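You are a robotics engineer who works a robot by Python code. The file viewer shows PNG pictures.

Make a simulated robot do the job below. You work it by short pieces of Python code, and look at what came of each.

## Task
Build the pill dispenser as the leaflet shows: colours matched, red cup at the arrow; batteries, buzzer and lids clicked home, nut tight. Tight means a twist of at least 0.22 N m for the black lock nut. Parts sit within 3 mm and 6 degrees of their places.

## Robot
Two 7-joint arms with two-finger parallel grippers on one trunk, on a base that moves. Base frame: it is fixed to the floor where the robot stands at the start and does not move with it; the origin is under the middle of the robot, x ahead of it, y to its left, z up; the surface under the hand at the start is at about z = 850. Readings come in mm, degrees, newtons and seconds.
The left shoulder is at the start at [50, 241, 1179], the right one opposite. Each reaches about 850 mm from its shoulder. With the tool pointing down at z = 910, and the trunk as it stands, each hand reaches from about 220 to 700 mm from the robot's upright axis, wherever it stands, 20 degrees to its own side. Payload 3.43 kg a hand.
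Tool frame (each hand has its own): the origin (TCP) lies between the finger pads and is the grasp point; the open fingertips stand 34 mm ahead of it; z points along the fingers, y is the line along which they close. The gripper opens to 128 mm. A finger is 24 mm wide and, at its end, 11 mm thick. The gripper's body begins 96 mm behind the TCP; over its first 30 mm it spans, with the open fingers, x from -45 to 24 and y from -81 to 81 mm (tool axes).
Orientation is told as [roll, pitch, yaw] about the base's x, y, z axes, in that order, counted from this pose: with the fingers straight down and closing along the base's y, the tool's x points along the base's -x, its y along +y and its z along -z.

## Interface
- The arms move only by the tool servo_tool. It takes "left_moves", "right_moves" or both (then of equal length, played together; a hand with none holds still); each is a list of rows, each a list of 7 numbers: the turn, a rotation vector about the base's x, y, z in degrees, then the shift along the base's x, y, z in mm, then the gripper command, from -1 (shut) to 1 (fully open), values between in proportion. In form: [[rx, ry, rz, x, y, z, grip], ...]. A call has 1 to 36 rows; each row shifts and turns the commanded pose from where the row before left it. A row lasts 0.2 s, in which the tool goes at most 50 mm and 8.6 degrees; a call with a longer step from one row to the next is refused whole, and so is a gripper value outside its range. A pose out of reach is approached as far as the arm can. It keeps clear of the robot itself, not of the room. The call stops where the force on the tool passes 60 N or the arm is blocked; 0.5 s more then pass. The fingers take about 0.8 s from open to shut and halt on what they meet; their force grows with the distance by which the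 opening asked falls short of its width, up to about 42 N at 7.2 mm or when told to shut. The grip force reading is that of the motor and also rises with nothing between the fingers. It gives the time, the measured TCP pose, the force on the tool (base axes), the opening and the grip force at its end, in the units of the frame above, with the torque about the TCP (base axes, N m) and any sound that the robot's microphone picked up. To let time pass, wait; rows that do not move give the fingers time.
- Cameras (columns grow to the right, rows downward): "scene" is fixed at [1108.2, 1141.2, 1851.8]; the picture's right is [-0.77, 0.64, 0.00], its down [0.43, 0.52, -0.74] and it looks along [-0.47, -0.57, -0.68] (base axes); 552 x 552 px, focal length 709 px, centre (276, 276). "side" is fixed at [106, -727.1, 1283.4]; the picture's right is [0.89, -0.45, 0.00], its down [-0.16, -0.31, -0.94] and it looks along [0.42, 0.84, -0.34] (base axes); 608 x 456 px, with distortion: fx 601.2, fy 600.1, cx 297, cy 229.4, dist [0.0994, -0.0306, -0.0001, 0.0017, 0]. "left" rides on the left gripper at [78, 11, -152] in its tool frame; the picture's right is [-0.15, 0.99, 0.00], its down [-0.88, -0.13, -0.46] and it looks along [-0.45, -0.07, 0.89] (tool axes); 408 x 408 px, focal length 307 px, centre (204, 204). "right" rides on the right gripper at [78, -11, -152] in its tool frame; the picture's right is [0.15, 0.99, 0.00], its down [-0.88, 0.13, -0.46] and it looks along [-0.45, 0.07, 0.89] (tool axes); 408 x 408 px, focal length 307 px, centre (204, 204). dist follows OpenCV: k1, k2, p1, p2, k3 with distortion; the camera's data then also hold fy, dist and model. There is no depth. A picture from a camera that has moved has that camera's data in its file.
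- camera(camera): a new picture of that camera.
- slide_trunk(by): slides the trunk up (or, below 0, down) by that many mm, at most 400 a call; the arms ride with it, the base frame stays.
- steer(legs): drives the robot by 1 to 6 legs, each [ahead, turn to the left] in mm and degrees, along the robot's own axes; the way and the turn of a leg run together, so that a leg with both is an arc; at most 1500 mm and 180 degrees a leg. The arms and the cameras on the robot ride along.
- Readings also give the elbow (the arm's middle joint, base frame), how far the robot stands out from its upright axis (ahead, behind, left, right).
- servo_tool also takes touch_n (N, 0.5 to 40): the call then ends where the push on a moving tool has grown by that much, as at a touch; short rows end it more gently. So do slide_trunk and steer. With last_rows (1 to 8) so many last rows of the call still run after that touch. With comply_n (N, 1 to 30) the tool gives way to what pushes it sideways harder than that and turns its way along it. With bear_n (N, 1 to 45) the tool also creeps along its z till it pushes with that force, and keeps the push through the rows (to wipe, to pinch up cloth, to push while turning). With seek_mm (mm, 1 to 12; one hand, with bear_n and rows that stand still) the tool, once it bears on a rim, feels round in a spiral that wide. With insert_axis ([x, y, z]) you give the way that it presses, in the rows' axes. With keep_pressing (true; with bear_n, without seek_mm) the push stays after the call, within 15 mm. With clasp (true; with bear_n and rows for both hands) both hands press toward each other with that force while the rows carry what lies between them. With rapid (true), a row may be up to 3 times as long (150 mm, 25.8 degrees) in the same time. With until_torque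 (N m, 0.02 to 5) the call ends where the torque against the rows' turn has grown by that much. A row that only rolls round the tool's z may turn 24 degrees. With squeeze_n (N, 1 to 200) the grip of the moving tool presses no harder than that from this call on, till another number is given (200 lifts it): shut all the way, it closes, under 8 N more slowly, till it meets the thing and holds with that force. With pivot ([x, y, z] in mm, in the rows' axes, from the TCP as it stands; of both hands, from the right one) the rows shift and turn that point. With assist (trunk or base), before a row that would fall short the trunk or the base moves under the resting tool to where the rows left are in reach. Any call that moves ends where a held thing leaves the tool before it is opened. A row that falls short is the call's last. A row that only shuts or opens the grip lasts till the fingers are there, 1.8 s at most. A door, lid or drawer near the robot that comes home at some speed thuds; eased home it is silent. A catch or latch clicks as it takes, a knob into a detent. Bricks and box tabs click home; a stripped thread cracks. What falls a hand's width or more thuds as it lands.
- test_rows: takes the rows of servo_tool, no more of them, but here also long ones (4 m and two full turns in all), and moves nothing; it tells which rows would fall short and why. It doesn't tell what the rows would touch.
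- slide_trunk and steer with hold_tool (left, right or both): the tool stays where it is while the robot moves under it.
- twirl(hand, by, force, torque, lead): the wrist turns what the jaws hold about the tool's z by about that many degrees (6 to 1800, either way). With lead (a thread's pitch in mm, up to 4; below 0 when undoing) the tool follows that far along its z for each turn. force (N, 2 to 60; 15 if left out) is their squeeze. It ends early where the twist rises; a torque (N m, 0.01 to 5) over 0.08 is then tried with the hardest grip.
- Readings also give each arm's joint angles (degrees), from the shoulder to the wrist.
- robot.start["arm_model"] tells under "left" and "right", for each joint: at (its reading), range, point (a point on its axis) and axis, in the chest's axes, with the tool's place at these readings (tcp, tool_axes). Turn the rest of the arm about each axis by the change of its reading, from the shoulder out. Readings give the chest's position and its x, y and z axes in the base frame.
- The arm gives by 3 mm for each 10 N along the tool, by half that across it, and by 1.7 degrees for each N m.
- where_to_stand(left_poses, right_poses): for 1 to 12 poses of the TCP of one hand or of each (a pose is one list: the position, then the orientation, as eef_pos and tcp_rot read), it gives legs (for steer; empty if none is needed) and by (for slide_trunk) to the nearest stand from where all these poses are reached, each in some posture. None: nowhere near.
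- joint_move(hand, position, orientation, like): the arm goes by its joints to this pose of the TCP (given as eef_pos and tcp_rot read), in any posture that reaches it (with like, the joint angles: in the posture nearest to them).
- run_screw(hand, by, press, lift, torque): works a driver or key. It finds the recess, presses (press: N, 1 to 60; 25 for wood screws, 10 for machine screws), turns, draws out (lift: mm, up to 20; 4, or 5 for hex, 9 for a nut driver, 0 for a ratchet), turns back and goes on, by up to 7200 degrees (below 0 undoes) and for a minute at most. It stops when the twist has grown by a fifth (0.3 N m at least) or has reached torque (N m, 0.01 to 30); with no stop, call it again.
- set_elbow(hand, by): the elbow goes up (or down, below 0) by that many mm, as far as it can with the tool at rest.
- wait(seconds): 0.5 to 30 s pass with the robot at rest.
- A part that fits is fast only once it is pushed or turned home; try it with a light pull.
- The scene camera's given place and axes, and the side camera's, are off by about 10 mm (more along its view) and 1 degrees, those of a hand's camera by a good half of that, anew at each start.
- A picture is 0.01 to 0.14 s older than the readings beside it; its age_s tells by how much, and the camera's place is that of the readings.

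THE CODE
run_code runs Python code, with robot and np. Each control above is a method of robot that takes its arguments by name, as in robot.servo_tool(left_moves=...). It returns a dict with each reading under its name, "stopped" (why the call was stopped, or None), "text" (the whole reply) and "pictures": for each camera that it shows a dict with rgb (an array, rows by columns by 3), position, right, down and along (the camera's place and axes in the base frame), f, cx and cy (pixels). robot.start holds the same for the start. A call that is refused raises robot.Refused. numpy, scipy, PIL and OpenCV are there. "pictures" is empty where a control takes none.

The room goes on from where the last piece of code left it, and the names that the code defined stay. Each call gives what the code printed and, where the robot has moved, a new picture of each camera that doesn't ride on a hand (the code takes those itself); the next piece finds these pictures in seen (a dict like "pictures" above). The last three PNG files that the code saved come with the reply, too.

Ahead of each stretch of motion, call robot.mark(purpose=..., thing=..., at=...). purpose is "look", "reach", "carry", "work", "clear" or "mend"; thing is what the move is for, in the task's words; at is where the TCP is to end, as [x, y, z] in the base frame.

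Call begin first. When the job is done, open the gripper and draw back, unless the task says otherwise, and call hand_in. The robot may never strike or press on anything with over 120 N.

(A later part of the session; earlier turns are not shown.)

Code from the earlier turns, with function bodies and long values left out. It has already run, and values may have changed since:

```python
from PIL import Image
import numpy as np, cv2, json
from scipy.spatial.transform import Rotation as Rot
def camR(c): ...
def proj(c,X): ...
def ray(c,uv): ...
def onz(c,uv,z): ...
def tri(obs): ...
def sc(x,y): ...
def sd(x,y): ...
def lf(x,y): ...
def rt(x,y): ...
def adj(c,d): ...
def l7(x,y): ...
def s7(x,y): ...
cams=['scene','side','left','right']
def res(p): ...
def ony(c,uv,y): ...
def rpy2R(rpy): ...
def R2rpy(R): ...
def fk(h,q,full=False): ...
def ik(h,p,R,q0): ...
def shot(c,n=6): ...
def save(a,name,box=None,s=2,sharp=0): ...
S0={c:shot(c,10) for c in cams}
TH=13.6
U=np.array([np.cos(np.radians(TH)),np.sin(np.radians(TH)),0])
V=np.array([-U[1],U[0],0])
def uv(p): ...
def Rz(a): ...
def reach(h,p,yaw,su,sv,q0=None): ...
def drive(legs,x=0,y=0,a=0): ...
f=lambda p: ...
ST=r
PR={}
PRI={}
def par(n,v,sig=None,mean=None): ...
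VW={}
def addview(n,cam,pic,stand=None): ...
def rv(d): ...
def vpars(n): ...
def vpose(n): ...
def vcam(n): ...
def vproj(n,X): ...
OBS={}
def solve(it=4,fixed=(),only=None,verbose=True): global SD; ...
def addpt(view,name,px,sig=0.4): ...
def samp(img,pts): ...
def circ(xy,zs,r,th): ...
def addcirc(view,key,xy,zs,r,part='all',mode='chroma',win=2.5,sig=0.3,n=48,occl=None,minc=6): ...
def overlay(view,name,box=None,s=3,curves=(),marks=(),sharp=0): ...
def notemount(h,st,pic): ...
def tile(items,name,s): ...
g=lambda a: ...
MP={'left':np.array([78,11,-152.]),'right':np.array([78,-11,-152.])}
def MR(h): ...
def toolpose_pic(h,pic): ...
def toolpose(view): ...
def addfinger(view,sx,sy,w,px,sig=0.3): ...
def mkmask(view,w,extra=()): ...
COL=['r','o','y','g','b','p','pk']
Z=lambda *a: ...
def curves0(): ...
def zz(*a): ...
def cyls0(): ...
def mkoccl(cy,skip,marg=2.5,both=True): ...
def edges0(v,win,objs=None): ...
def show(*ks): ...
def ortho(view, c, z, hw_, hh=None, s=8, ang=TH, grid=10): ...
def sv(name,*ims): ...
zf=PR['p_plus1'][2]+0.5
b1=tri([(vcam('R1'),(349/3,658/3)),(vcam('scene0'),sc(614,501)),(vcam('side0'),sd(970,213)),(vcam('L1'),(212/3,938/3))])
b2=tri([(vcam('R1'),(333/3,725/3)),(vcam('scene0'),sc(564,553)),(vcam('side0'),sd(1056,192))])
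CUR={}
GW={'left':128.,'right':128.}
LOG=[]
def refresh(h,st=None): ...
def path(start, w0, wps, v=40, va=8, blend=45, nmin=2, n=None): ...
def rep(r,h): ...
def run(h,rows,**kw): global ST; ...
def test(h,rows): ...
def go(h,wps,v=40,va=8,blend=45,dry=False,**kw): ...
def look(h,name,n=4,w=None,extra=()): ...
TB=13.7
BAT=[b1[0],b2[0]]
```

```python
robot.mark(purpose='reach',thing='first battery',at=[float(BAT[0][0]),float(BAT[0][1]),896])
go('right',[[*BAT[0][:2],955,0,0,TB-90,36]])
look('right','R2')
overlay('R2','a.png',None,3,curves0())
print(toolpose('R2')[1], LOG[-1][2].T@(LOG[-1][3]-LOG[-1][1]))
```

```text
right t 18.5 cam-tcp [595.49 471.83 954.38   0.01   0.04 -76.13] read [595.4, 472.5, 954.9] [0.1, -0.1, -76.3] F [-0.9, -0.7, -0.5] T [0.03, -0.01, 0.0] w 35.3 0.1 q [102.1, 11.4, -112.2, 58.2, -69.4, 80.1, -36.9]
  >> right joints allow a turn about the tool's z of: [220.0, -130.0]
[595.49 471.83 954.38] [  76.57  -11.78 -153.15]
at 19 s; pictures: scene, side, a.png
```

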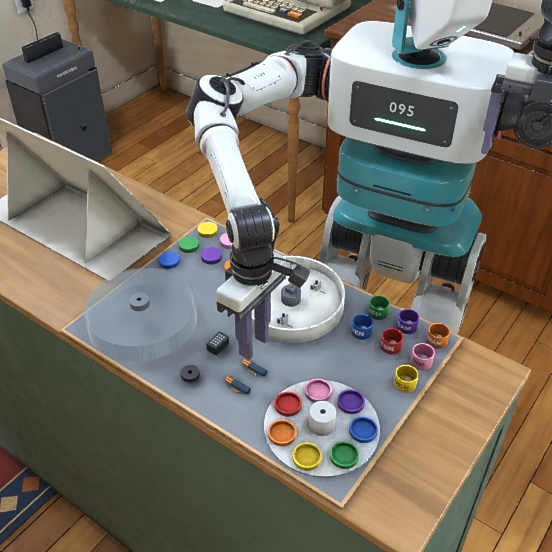

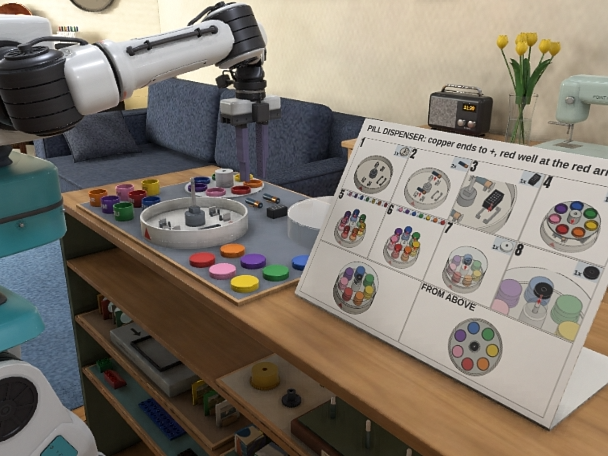

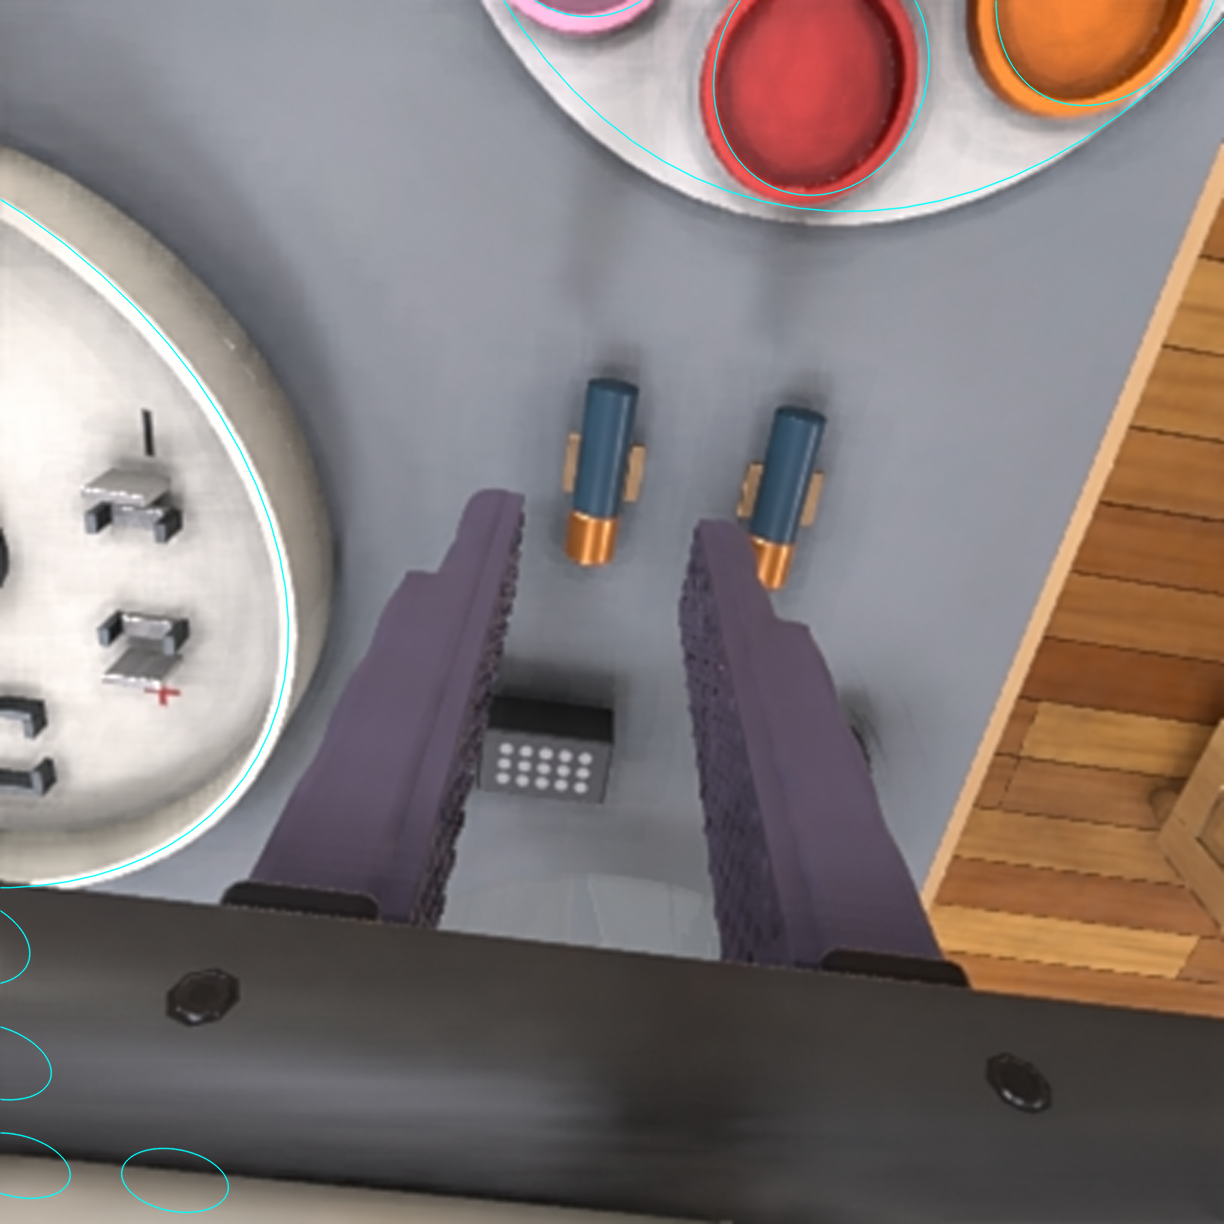

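```python
def blob(view,px,rad=5,kind='dark'):
    a=VW[view]['pic']['rgb']; x,y=px
    for _ in range(2):
        x0,y0=int(round(x))-rad,int(round(y))-rad; w=a[y0:y0+2*rad,x0:x0+2*rad].astype(float)
        f={'dark':-w.mean(2),'bright':w.mean(2),'red':w[...,0]-(w[...,1]+w[...,2])/2}[kind]
        lo=np.percentile(f,50); f=np.clip(f-lo-0.25*(f.max()-lo),0,None); yy,xx=np.mgrid[:2*rad,:2*rad]+0.5
        x,y=x0+(f*xx).sum()/f.sum(),y0+(f*yy).sum()/f.sum()
    return np.array([x,y])
par('p_minus2',PR['p_minus1']+116*U)
for v,ks in {'R0':['plus1','plus2'],'L0':['plus1','plus2','minus1','minus2'],'R1':['plus1','plus2','minus1','minus2'],'scene0':['plus2','minus1']}.items():
    for k in ks:
        p0=vproj(v,PR['p_'+k])[0]; b=blob(v,p0,4,'red' if 'plus' in k else 'dark'); addpt(v,'p_'+k,b,0.25); print(v,k,b-p0)
addpt('R2','p_plus2',blob('R2',(163/3,694/3),7,'red'),0.3); addpt('R2','p_minus2',(147.5/3,432/3),0.3); addpt('R2','p_buz',(544/3,768/3),0.3)
par('p_wr',np.r_[PR['well_r'],zz('h_well')])
solve(2)
for win in(6,3,2):
    edges0('R2',win); solve(2)
show('cam_right','tip_right','v_R1','v_R2','stand0','z_mat','base','car','p_plus1','p_plus2','p_minus1','p_minus2','p_buz','p_post')
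overlay('R2','a.png',None,3,curves0())
b1=tri([(vcam('R1'),(349/3,658/3)),(vcam('scene0'),sc(614,501)),(vcam('side0'),sd(970,213)),(vcam('L1'),(212/3,938/3))]); b2=tri([(vcam('R1'),(333/3,725/3)),(vcam('scene0'),sc(564,553)),(vcam('side0'),sd(1056,192))]); print(b1,b2)
sv('b.png',ortho('R2',b1[0],b1[0][2],35,35,s=12),ortho('R2',b2[0],b1[0][2],35,35,s=12))
print(toolpose('R2')[1])
```

```text
R0 plus1 [0.38 0.  ]
R0 plus2 [-0.31 -0.19]
L0 plus1 [0.29 0.08]
L0 plus2 [-0.32 -0.03]
L0 minus1 [-0.71  0.1 ]
L0 minus2 [-0.42  0.06]
R1 plus1 [0.16 0.15]
R1 plus2 [ 0.02 -0.23]
R1 minus1 [-0.97 -0.61]
R1 minus2 [-0.31 -0.42]
scene0 plus2 [-0.27  0.2 ]
scene0 minus1 [-1.23 -1.23]
rms 1.16 3697
rms 1.22 3798
rms 1.2 3796
rms 1.2 3796
cam_right [ 0.46 -0.26 -0.04  2.63 -3.57  5.17] [0.07 0.09 0.06 0.72 0.73 1.  ]
tip_right [1.25 0.59 1.4 ] [0.5  0.5  1.08]
v_R1 [-0.    0.   -0.03 -0.1  -0.11  0.23] [0.04 0.04 0.03 0.28 0.28 0.27]
v_R2 [-0.   -0.    0.02  0.08  0.1  -0.31] [0.04 0.04 0.04 0.3  0.29 0.28]
stand0 [ 0.36 -2.53  0.04] [0.81 0.97 0.07]
z_mat [855.65] [1.28]
base [430.56 385.32] [0.38 0.38]
car [587.47 642.06] [0.61 0.64]
p_plus1 [384.08 332.98 866.34] [0.48 0.44 1.41]
p_plus2 [497.44 360.28 866.03] [0.46 0.45 1.31]
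p_minus1 [367.27 409.83 867.42] [0.49 0.45 1.39]
p_minus2 [480.02 438.3  866.47] [0.44 0.47 1.32]
p_buz [611.4  382.52 873.57] [0.57 0.63 1.4 ]
p_post [430.47 385.47 958.98] [0.65 0.55 1.44]
(array([594.19, 470.56, 861.1 ]), [array([-0. ,  0.2]), array([ 0.1, -0.2]), array([-0.1,  0.4]), array([-0.1,  0.3])]) (array([642.48, 482.45, 861.11]), [array([-0. ,  0.2]), array([ 0.1, -0.1]), array([0. , 0.1])])
[595.14 472.66 954.46]
at 19 s; pictures: a.png, b.png
```

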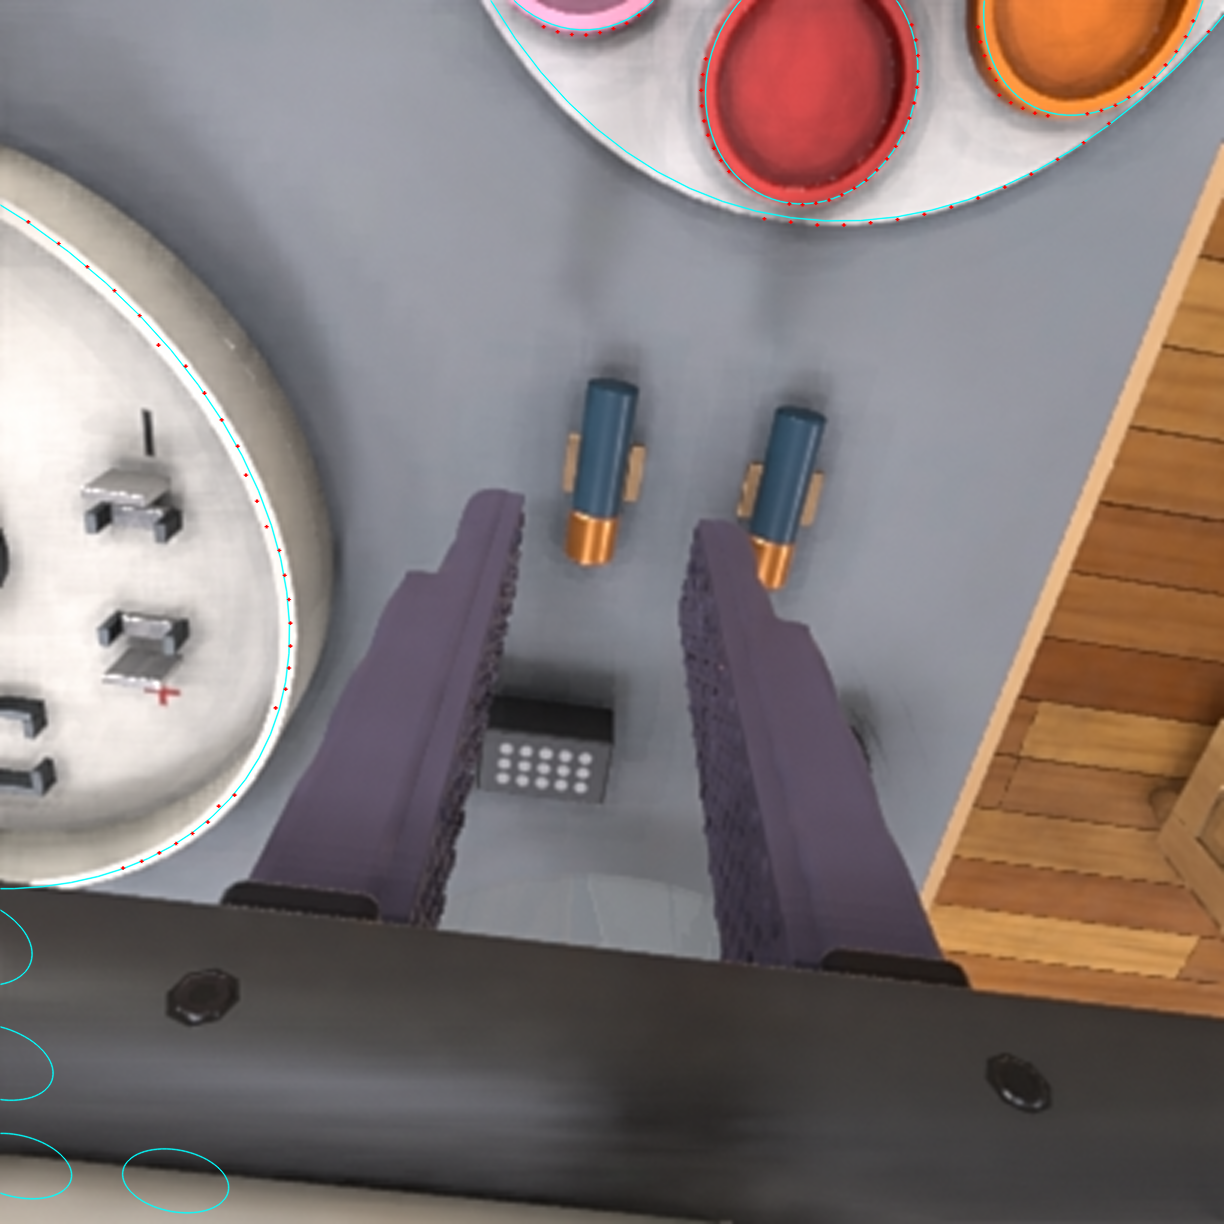

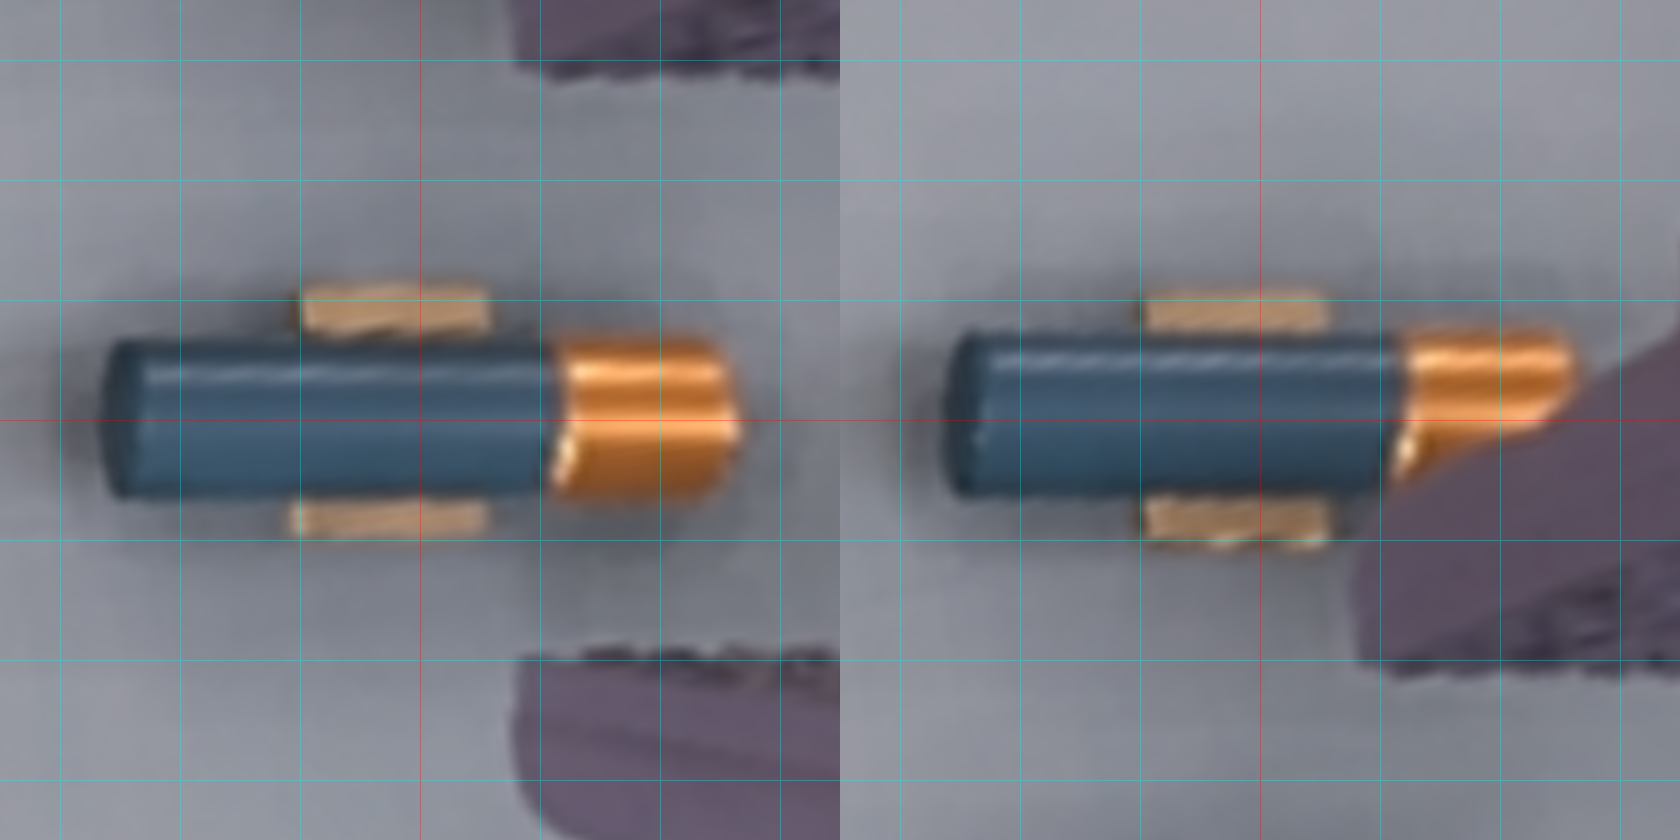

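```python
BAT=[b1[0],b2[0]]
refresh('right')
def still(w,n=1): return [[0,0,0,0,0,0,float(np.clip(w/64-1,-1,1))]]*n
robot.mark(purpose='reach',thing='first battery',at=[float(BAT[0][0]),float(BAT[0][1]),892.5])
rows=path(CUR['right'],GW['right'],[[*BAT[0][:2],892.3,0,0,TB-90,28]],v=22)+still(0)
r=run('right',rows)
look('right','R3')
overlay('R3','a.png',None,3,[],sharp=0.01)
```

```text
right t 20.4 cam-tcp [595.23 471.11 892.47  -0.07   0.02 -76.24] read [596.2, 471.3, 891.8] [0.0, -0.1, -76.3] F [-0.2, 0.3, 1.0] T [0.01, -0.01, 0.0] w 21.0 41.8 q [96.5, 10.7, -115.1, 57.5, -71.2, 73.8, -36.9]
  >> right joints allow a turn about the tool's z of: [220.0, -130.0]
at 20 s; pictures: scene, side, a.png
```

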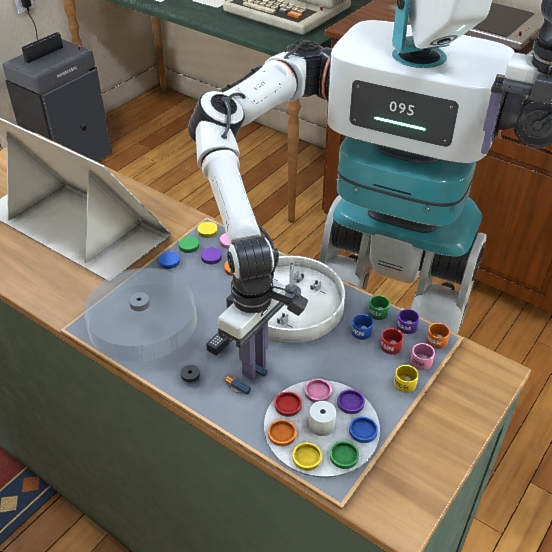

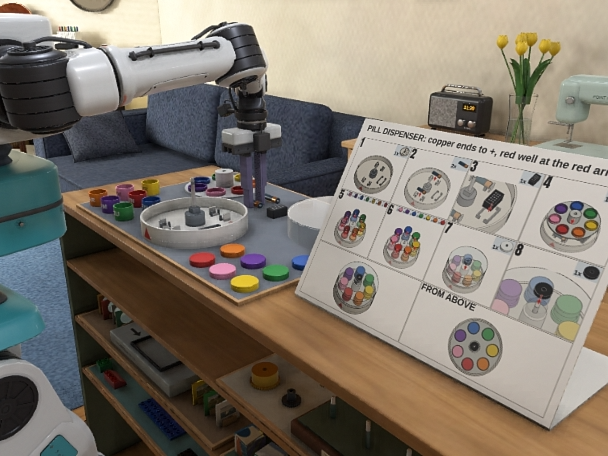

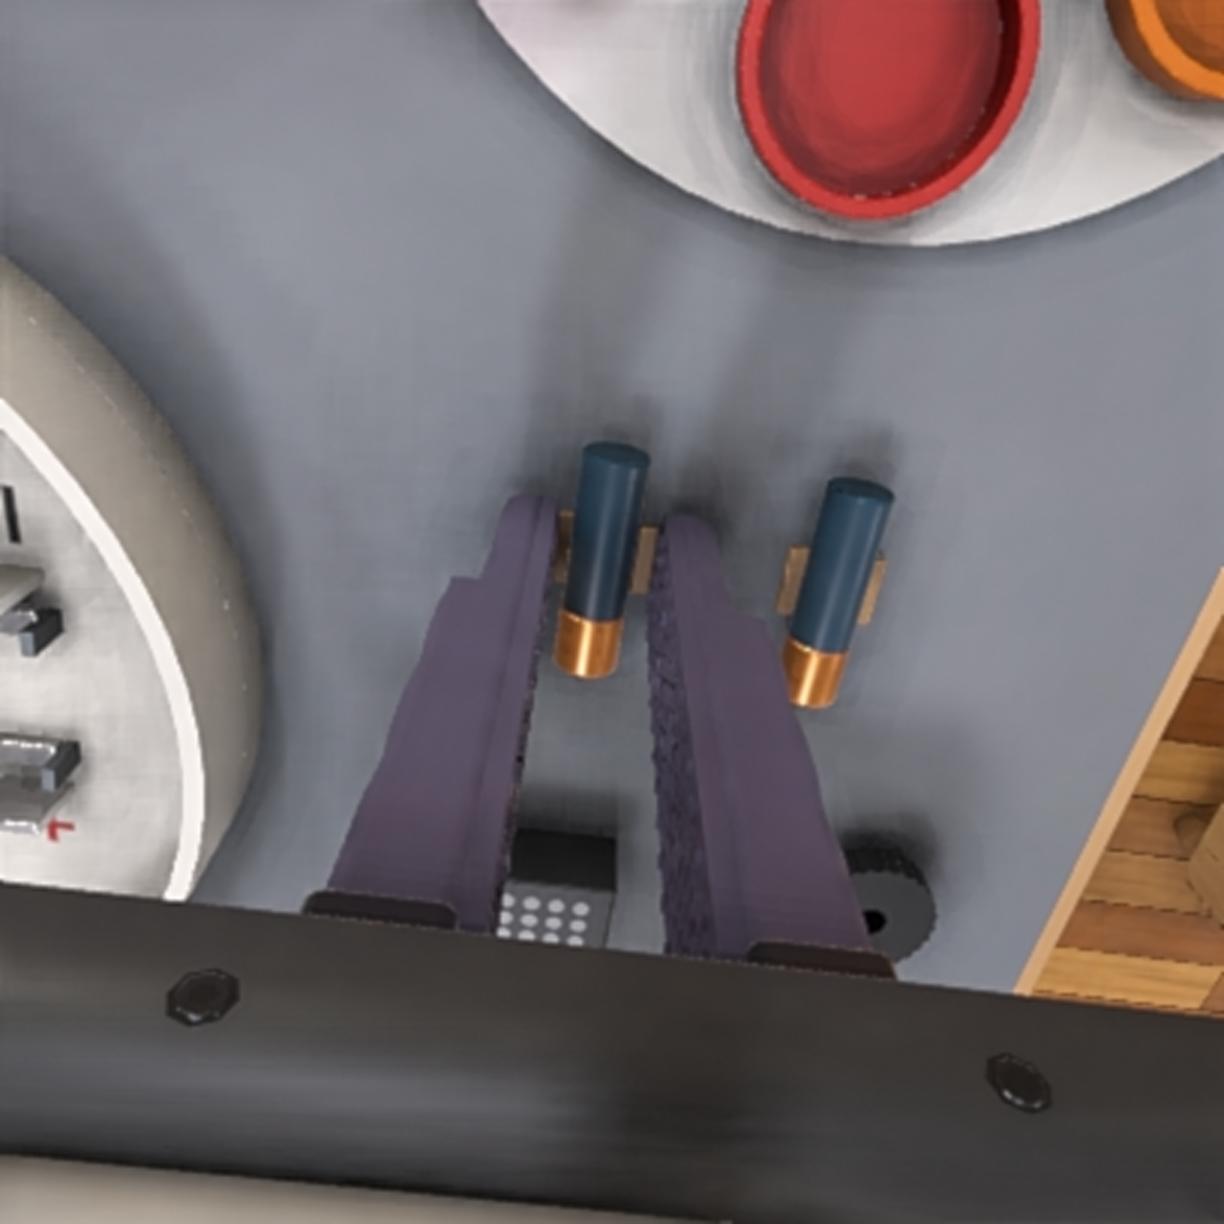

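```python
for win in(4,2):
    edges0('R3',win); solve(2)
show('cam_right','tip_right','z_mat','base','car')
save(S0['side']['rgb'],'a.png',(238,188,292,222),24,0.5)
save(VW['R3']['pic']['rgb'],'b.png',(160,135,310,245),9,0.3)
save(VW['R2']['pic']['rgb'],'c.png',(160,110,310,220),9,0.3)
```

```text
rms 1.22 3855
rms 1.2 3846
cam_right [ 0.43 -0.28 -0.03  2.63 -3.83  5.04] [0.07 0.08 0.06 0.68 0.71 0.99]
tip_right [1.44 0.47 1.37] [0.48 0.47 1.08]
z_mat [855.45] [1.21]
base [430.66 385.07] [0.35 0.35]
car [587.57 641.83] [0.57 0.6 ]
at 20 s; pictures: a.png, b.png, c.png
```

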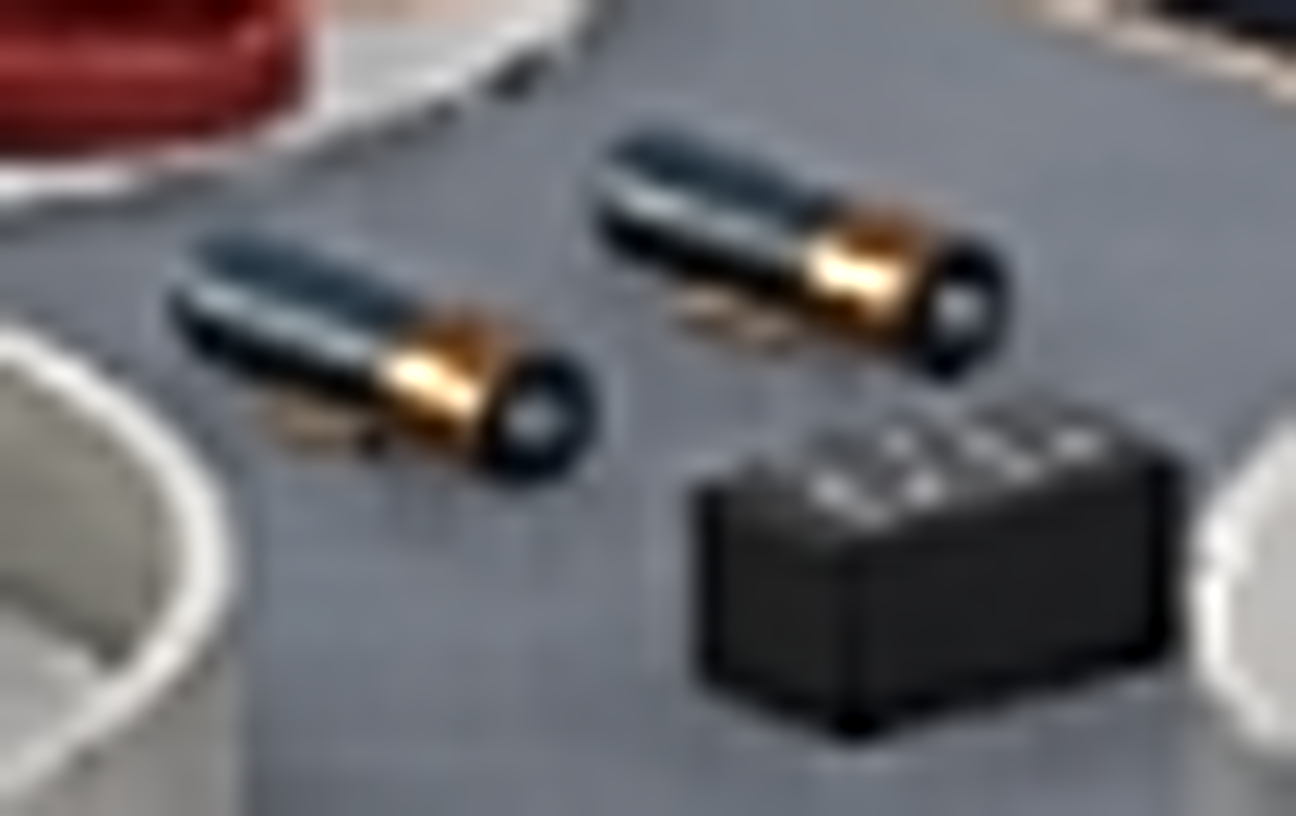

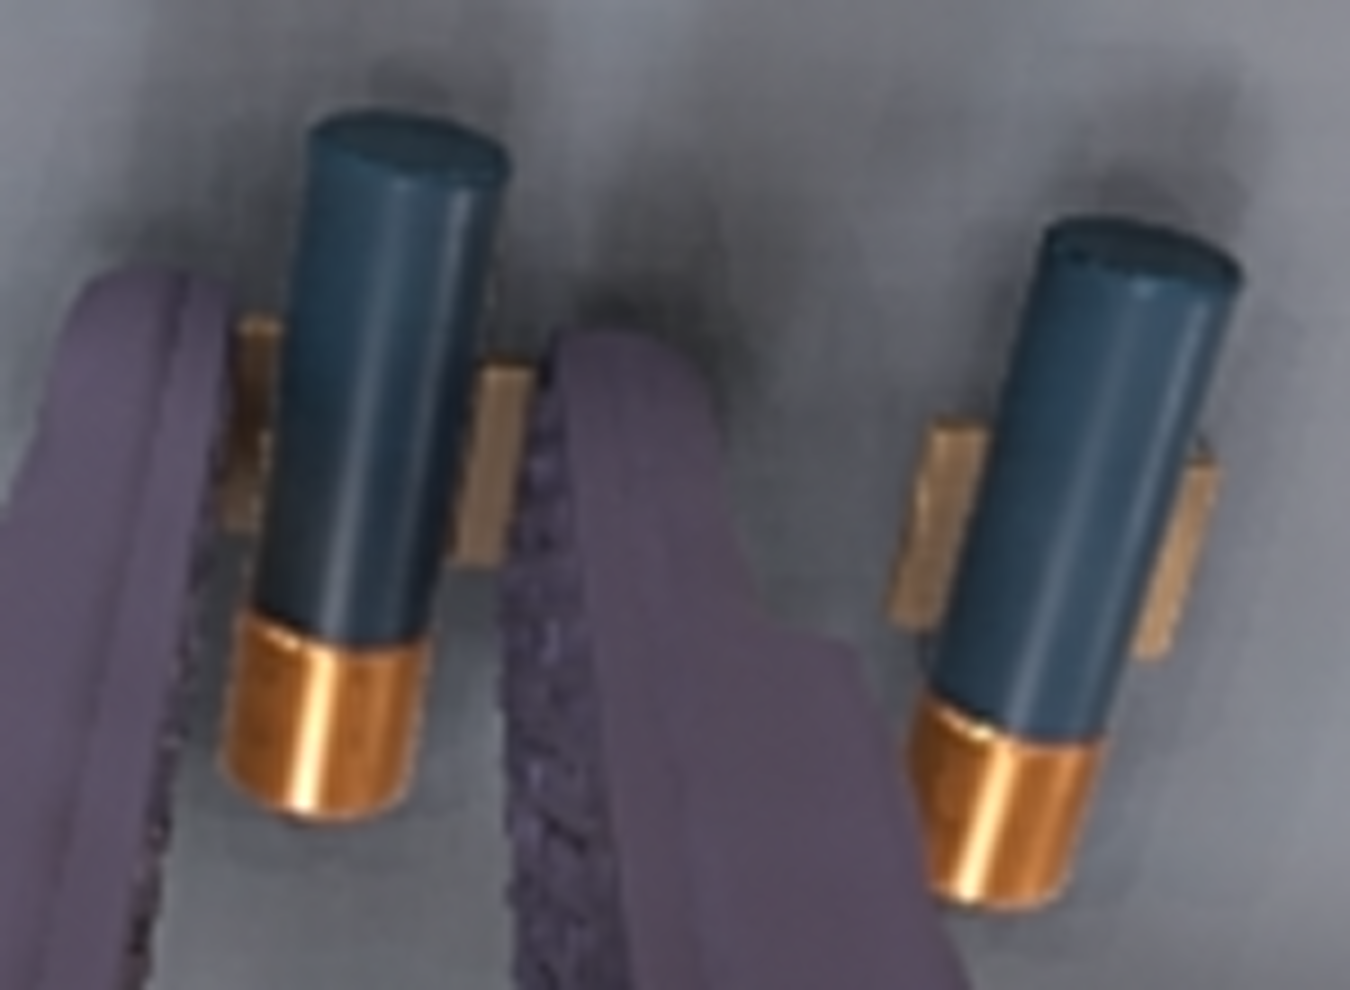

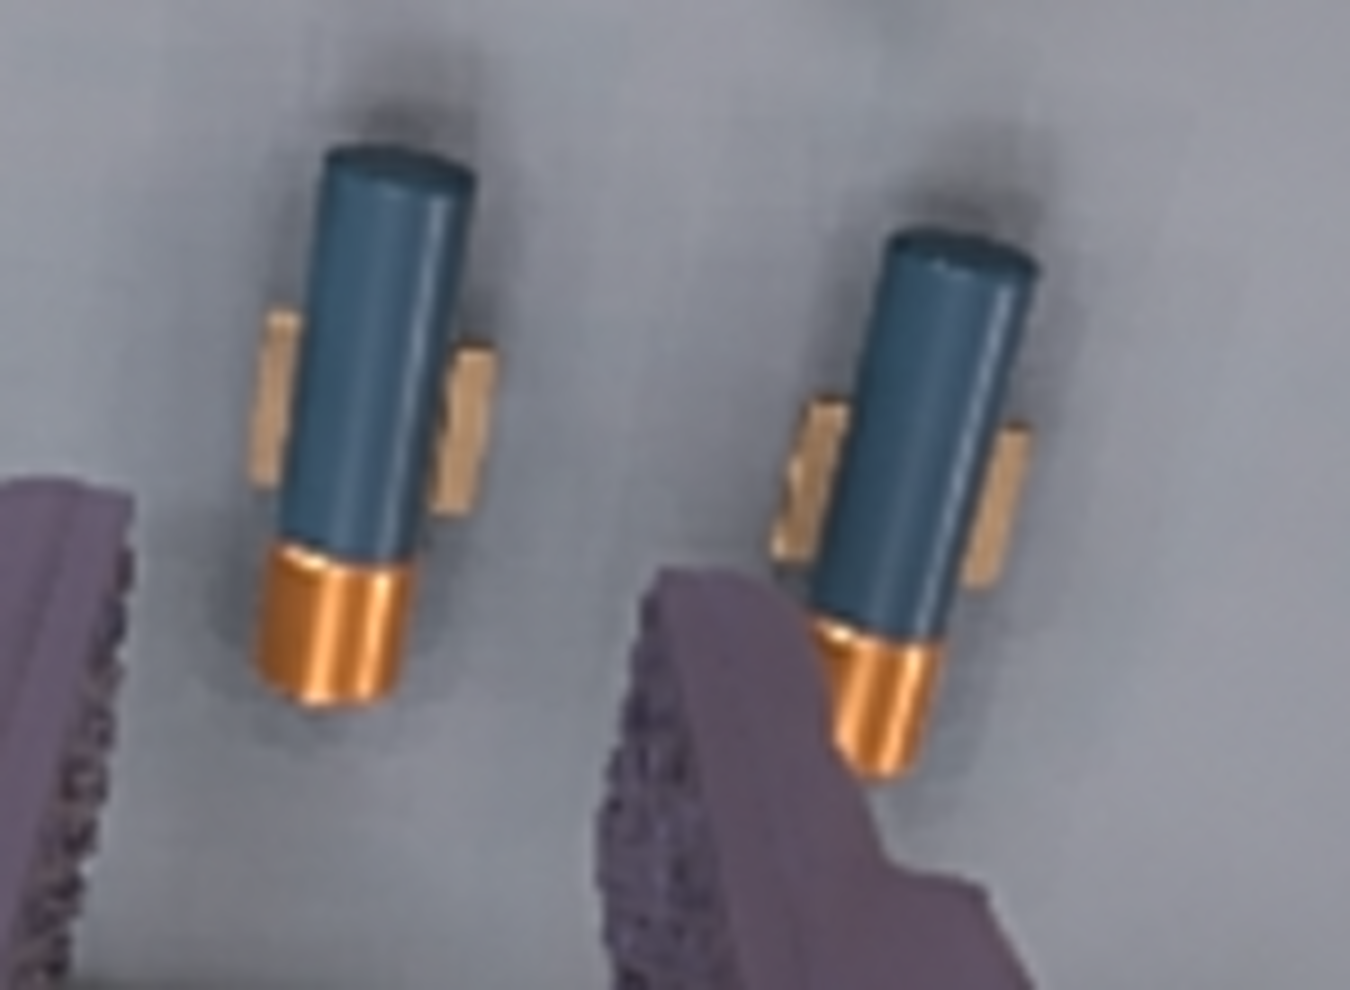

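```python
r3=lambda x,y:(vcam('R3'),(160+x/9,135+y/9)); r2=lambda x,y:(vcam('R2'),(160+x/9,110+y/9)); s24=lambda x,y:(vcam('side0'),(238+x/24,188+y/24))
print('chock1 far', tri([r3(493,468),r2(463,433),(vcam('scene0'),s7(575,930))]))
print('chock2 near',tri([r3(940,527),r2(812,482),s24(735,315)]))
print('chock1 near',tri([r3(253,427),r2(277,403),s24(310,418)]))
print('bat1 -end',tri([r3(410,148),r2(399,168),s24(228,290)]))
print('bat2 -end',tri([r3(1143,253),r2(963,253),s24(652,185)]))
R,p=toolpose('R3'); print(p,p+34*R[:,2])
e1=tri([r3(410,148),r2(399,168),s24(228,290)])[0]
print('bat1 +end',onz(*s24(538,420),e1[2]), onz(*r3(315,770),e1[2]))
print(onz(*s24(855,738),855.4),tri([s24(855,548),(vcam('scene0'),s7(348,642))]))
```

```text
chock1 far (array([603.63, 472.81, 854.07]), [array([-0. , -0.6]), array([-0. , -0.4]), array([-0.3, -0.2])])
chock2 near (array([635.45, 481.1 , 856.1 ]), [array([-0.1,  0.1]), array([ 0. , -0.1]), array([ 0., -0.])])
chock1 near (array([586.37, 469.58, 856.45]), [array([0.2, 0.4]), array([-0. , -0.2]), array([-0.,  0.])])
bat1 -end (array([588.34, 494.63, 861.7 ]), [array([0.2, 0. ]), array([0. , 0.1]), array([-0.1,  0. ])])
bat2 -end (array([637.21, 506.35, 861.64]), [array([0.6, 0.4]), array([0.2, 0.3]), array([-0.3,  0.1])])
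[595.07 471.27 892.49] [595.03 471.27 858.49]
bat1 +end [[599.22 444.57 861.7 ]] [[599.62 447.98 861.7 ]]
[[596.06 366.6  855.4 ]] (array([596.43, 367.71, 872.89]), [array([-0.2, -0. ]), array([-0.2,  0.1])])
at 20 s; pictures: none, as the robot has not moved
```

```python
par('gap',2.0,2.0)
def addfinger(view,sx,sy,w,px,sig=0.3):
    h=VW[view]['cam']; px=np.array(px,float); c=VW[view]['pic']
    def f():
        Xt=np.array([sx*PR['hw'][0],sy*(w+PR['gap'][0])/2,34])+PR['tip_'+h]-MP[h]; d=PR['cam_'+h]
        q=(MR(h).T@Xt-d[3:])@rv(d[:3]); return (np.array([c['cx'],c['cy']])+c['f']*q[:2]/q[2]-px)/sig
    OBS[(view,'fing',sx,sy)]=(['cam_'+h,'tip_'+h,'hw','gap'],f,1.0)
addfinger('L1',1,-1,128,(65+358/12,160+157/12)); addfinger('L1',-1,-1,128,(65+482/12,160+578/12))
addfinger('L1',1,1,128,(295+197/12,130+158/12)); addfinger('L1',-1,1,128,(295+195/12,130+600/12))
addfinger('R1',1,-1,128,(65+422/12,140+176/12)); addfinger('R1',-1,-1,128,(65+432/12,140+590/12))
addfinger('R1',1,1,128,(280+277/12,170+160/12)); addfinger('R1',-1,1,128,(280+163/12,170+532/12))
addfinger('R2',1,-1,35.5,(160+134/9,110+497/9)); addfinger('R2',1,1,35.5,(160+658/9,110+570/9))
addfinger('R3',1,-1,21,(160+233/9,135+287/9),0.5); addfinger('R3',1,1,21,(160+562/9,135+338/9),0.5)
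solve(3)
show('cam_right','tip_right','cam_left','tip_left','gap','hw','z_mat','base','car','p_plus2','p_post')
for k in OBS:
    if k[1]=='fing': print(k,OBS[k][1]())
print('chock2 near',tri([r3(940,527),r2(812,482),s24(735,315)]))
e1=tri([r3(410,148),r2(399,168),s24(228,290)])[0]; print(e1)
R,p=toolpose('R3'); print(p,p+34*R[:,2])
```

```text
rms 1.19 3854
cam_right [ 0.41 -0.25 -0.05  2.58 -3.05  2.57] [0.07 0.08 0.06 0.67 0.73 1.08]
tip_right [0.55 0.7  1.68] [0.51 0.47 1.09]
cam_left [ 0.07  0.87  0.17 -2.41  1.58 11.47] [0.09 0.09 0.06 0.98 1.02 1.12]
tip_left [ 1.55  0.29 -1.86] [0.78 0.8  1.09]
gap [2.08] [0.34]
hw [11.72] [0.08]
z_mat [857.71] [1.28]
base [430.51 385.11] [0.35 0.35]
car [587.41 642.15] [0.56 0.6 ]
p_plus2 [497.51 360.08 868.09] [0.42 0.42 1.31]
p_post [430.34 385.22 961.17] [0.63 0.53 1.46]
('L1', 'fing', 1, -1) [-0.9   3.14]
('L1', 'fing', -1, -1) [ 1.67 -0.63]
('L1', 'fing', 1, 1) [ 0.42 -0.04]
('L1', 'fing', -1, 1) [-1.08  0.02]
('R1', 'fing', 1, -1) [1.01 0.92]
('R1', 'fing', -1, -1) [-1.08 -0.31]
('R1', 'fing', 1, 1) [ 1.17 -0.64]
('R1', 'fing', -1, 1) [-0.28  0.69]
('R2', 'fing', 1, -1) [-1.01  0.06]
('R2', 'fing', 1, 1) [0.29 0.17]
('R3', 'fing', 1, -1) [ 0.23 -0.12]
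('R3', 'fing', 1, 1) [-0.89 -1.45]
chock2 near (array([635.45, 481.37, 858.39]), [array([-0.1,  0.1]), array([ 0. , -0.1]), array([ 0., -0.])])
[588.28 494.9  863.98]
[595.51 470.46 892.18] [595.47 470.46 858.18]
at 20 s; pictures: none, as the robot has not moved
```

```python
refresh('right')
bc=e1-25*V; print(bc)
robot.mark(purpose='mend',thing='first battery',at=[float(bc[0]),float(bc[1]),894.3])
d=np.array([bc[0],bc[1],894.3])-CUR['right'][:3]; print(d)
rows=still(26)+[[0,0,0,*map(float,d),26/64-1]]+still(0)
r=run('right',rows)
look('right','R4')
overlay('R4','a.png',(130,110,310,290),6,[],sharp=0.01)
```

```text
[594.16 470.6  863.98]
[-1.35  0.14  2.12]
right t 22.0 cam-tcp [595.14 470.18 894.57   0.2   -0.   -76.22] read [595.3, 469.9, 894.9] [0.2, -0.1, -76.3] F [2.6, -0.4, 1.3] T [-0.02, -0.11, -0.01] w 12.5 41.5 q [96.9, 11.0, -115.1, 58.4, -71.4, 73.7, -36.3]
  >> right joints allow a turn about the tool's z of: [220.0, -130.0]
at 22 s; pictures: scene, side, a.png
```

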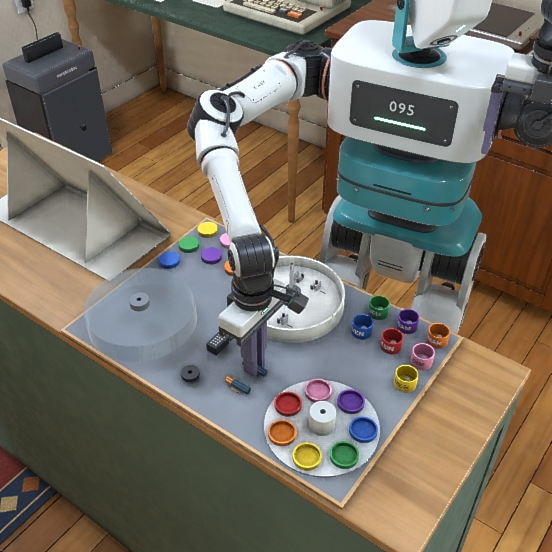

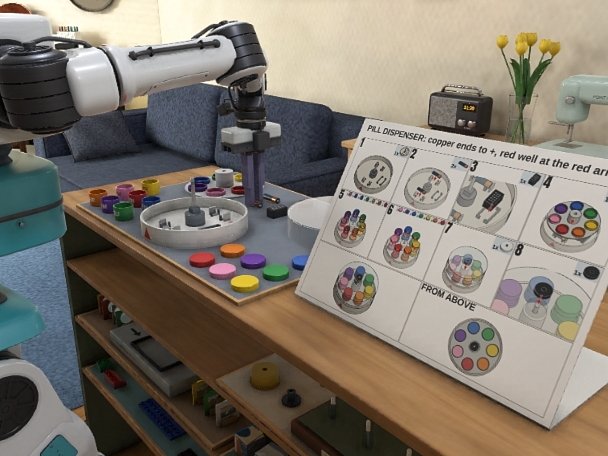

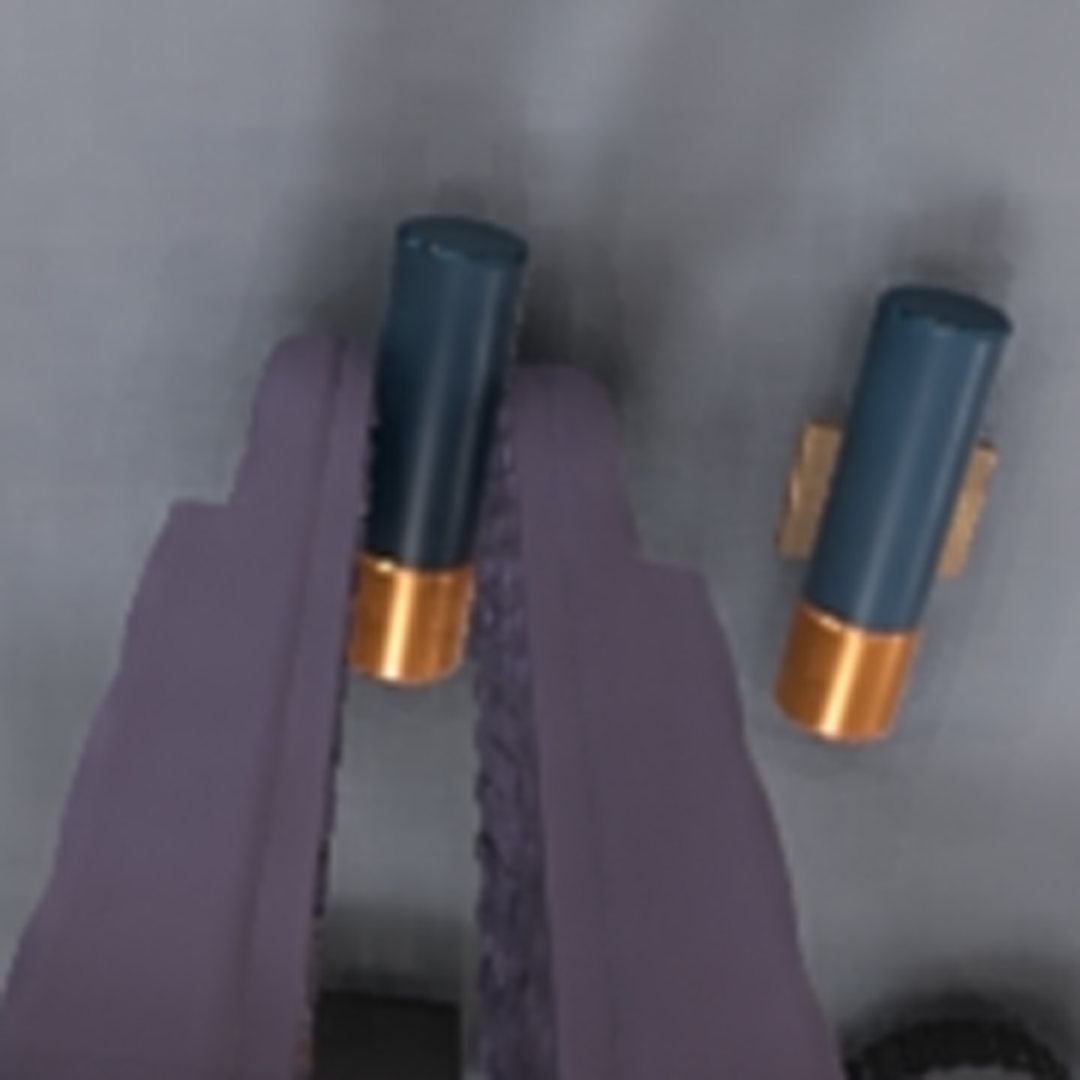

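```python
UB=Rz(TB)[:,0]; VB=Rz(TB)[:,1]
def bpt(u,v,z): return np.r_[(np.r_[PR['base'],0]+u*UB+v*VB)[:2],z]
H=bpt(58,0,930)
robot.mark(purpose='carry',thing='first battery',at=[float(H[0]),float(H[1]),907])
c=CUR['right']; o=[0,0,TB-90,0]
r=go('right',[[c[0],c[1],965,*o],[H[0],H[1],965,*o],[*H,*o]],v=32,blend=35)
look('right','R5',extra=[np.array([[x,y,z] for x in(-27,27) for y in(-8,8) for z in(23,38)],float)])
overlay('R5','a.png',None,3,curves0())
```

```text
right t 24.3 cam-tcp [483.69 400.31 929.94  -0.31   0.02 -76.62] read [484.6, 400.3, 929.5] [-0.2, 0.0, -76.6] F [-0.8, -0.3, -0.7] T [-0.03, -0.01, -0.02] w 12.5 42.2 q [109.6, 27.8, -117.3, 100.4, -75.1, 70.1, -13.4]
  >> right joints allow a turn about the tool's z of: [200.0, -160.0]
at 24 s; pictures: scene, side, a.png
```

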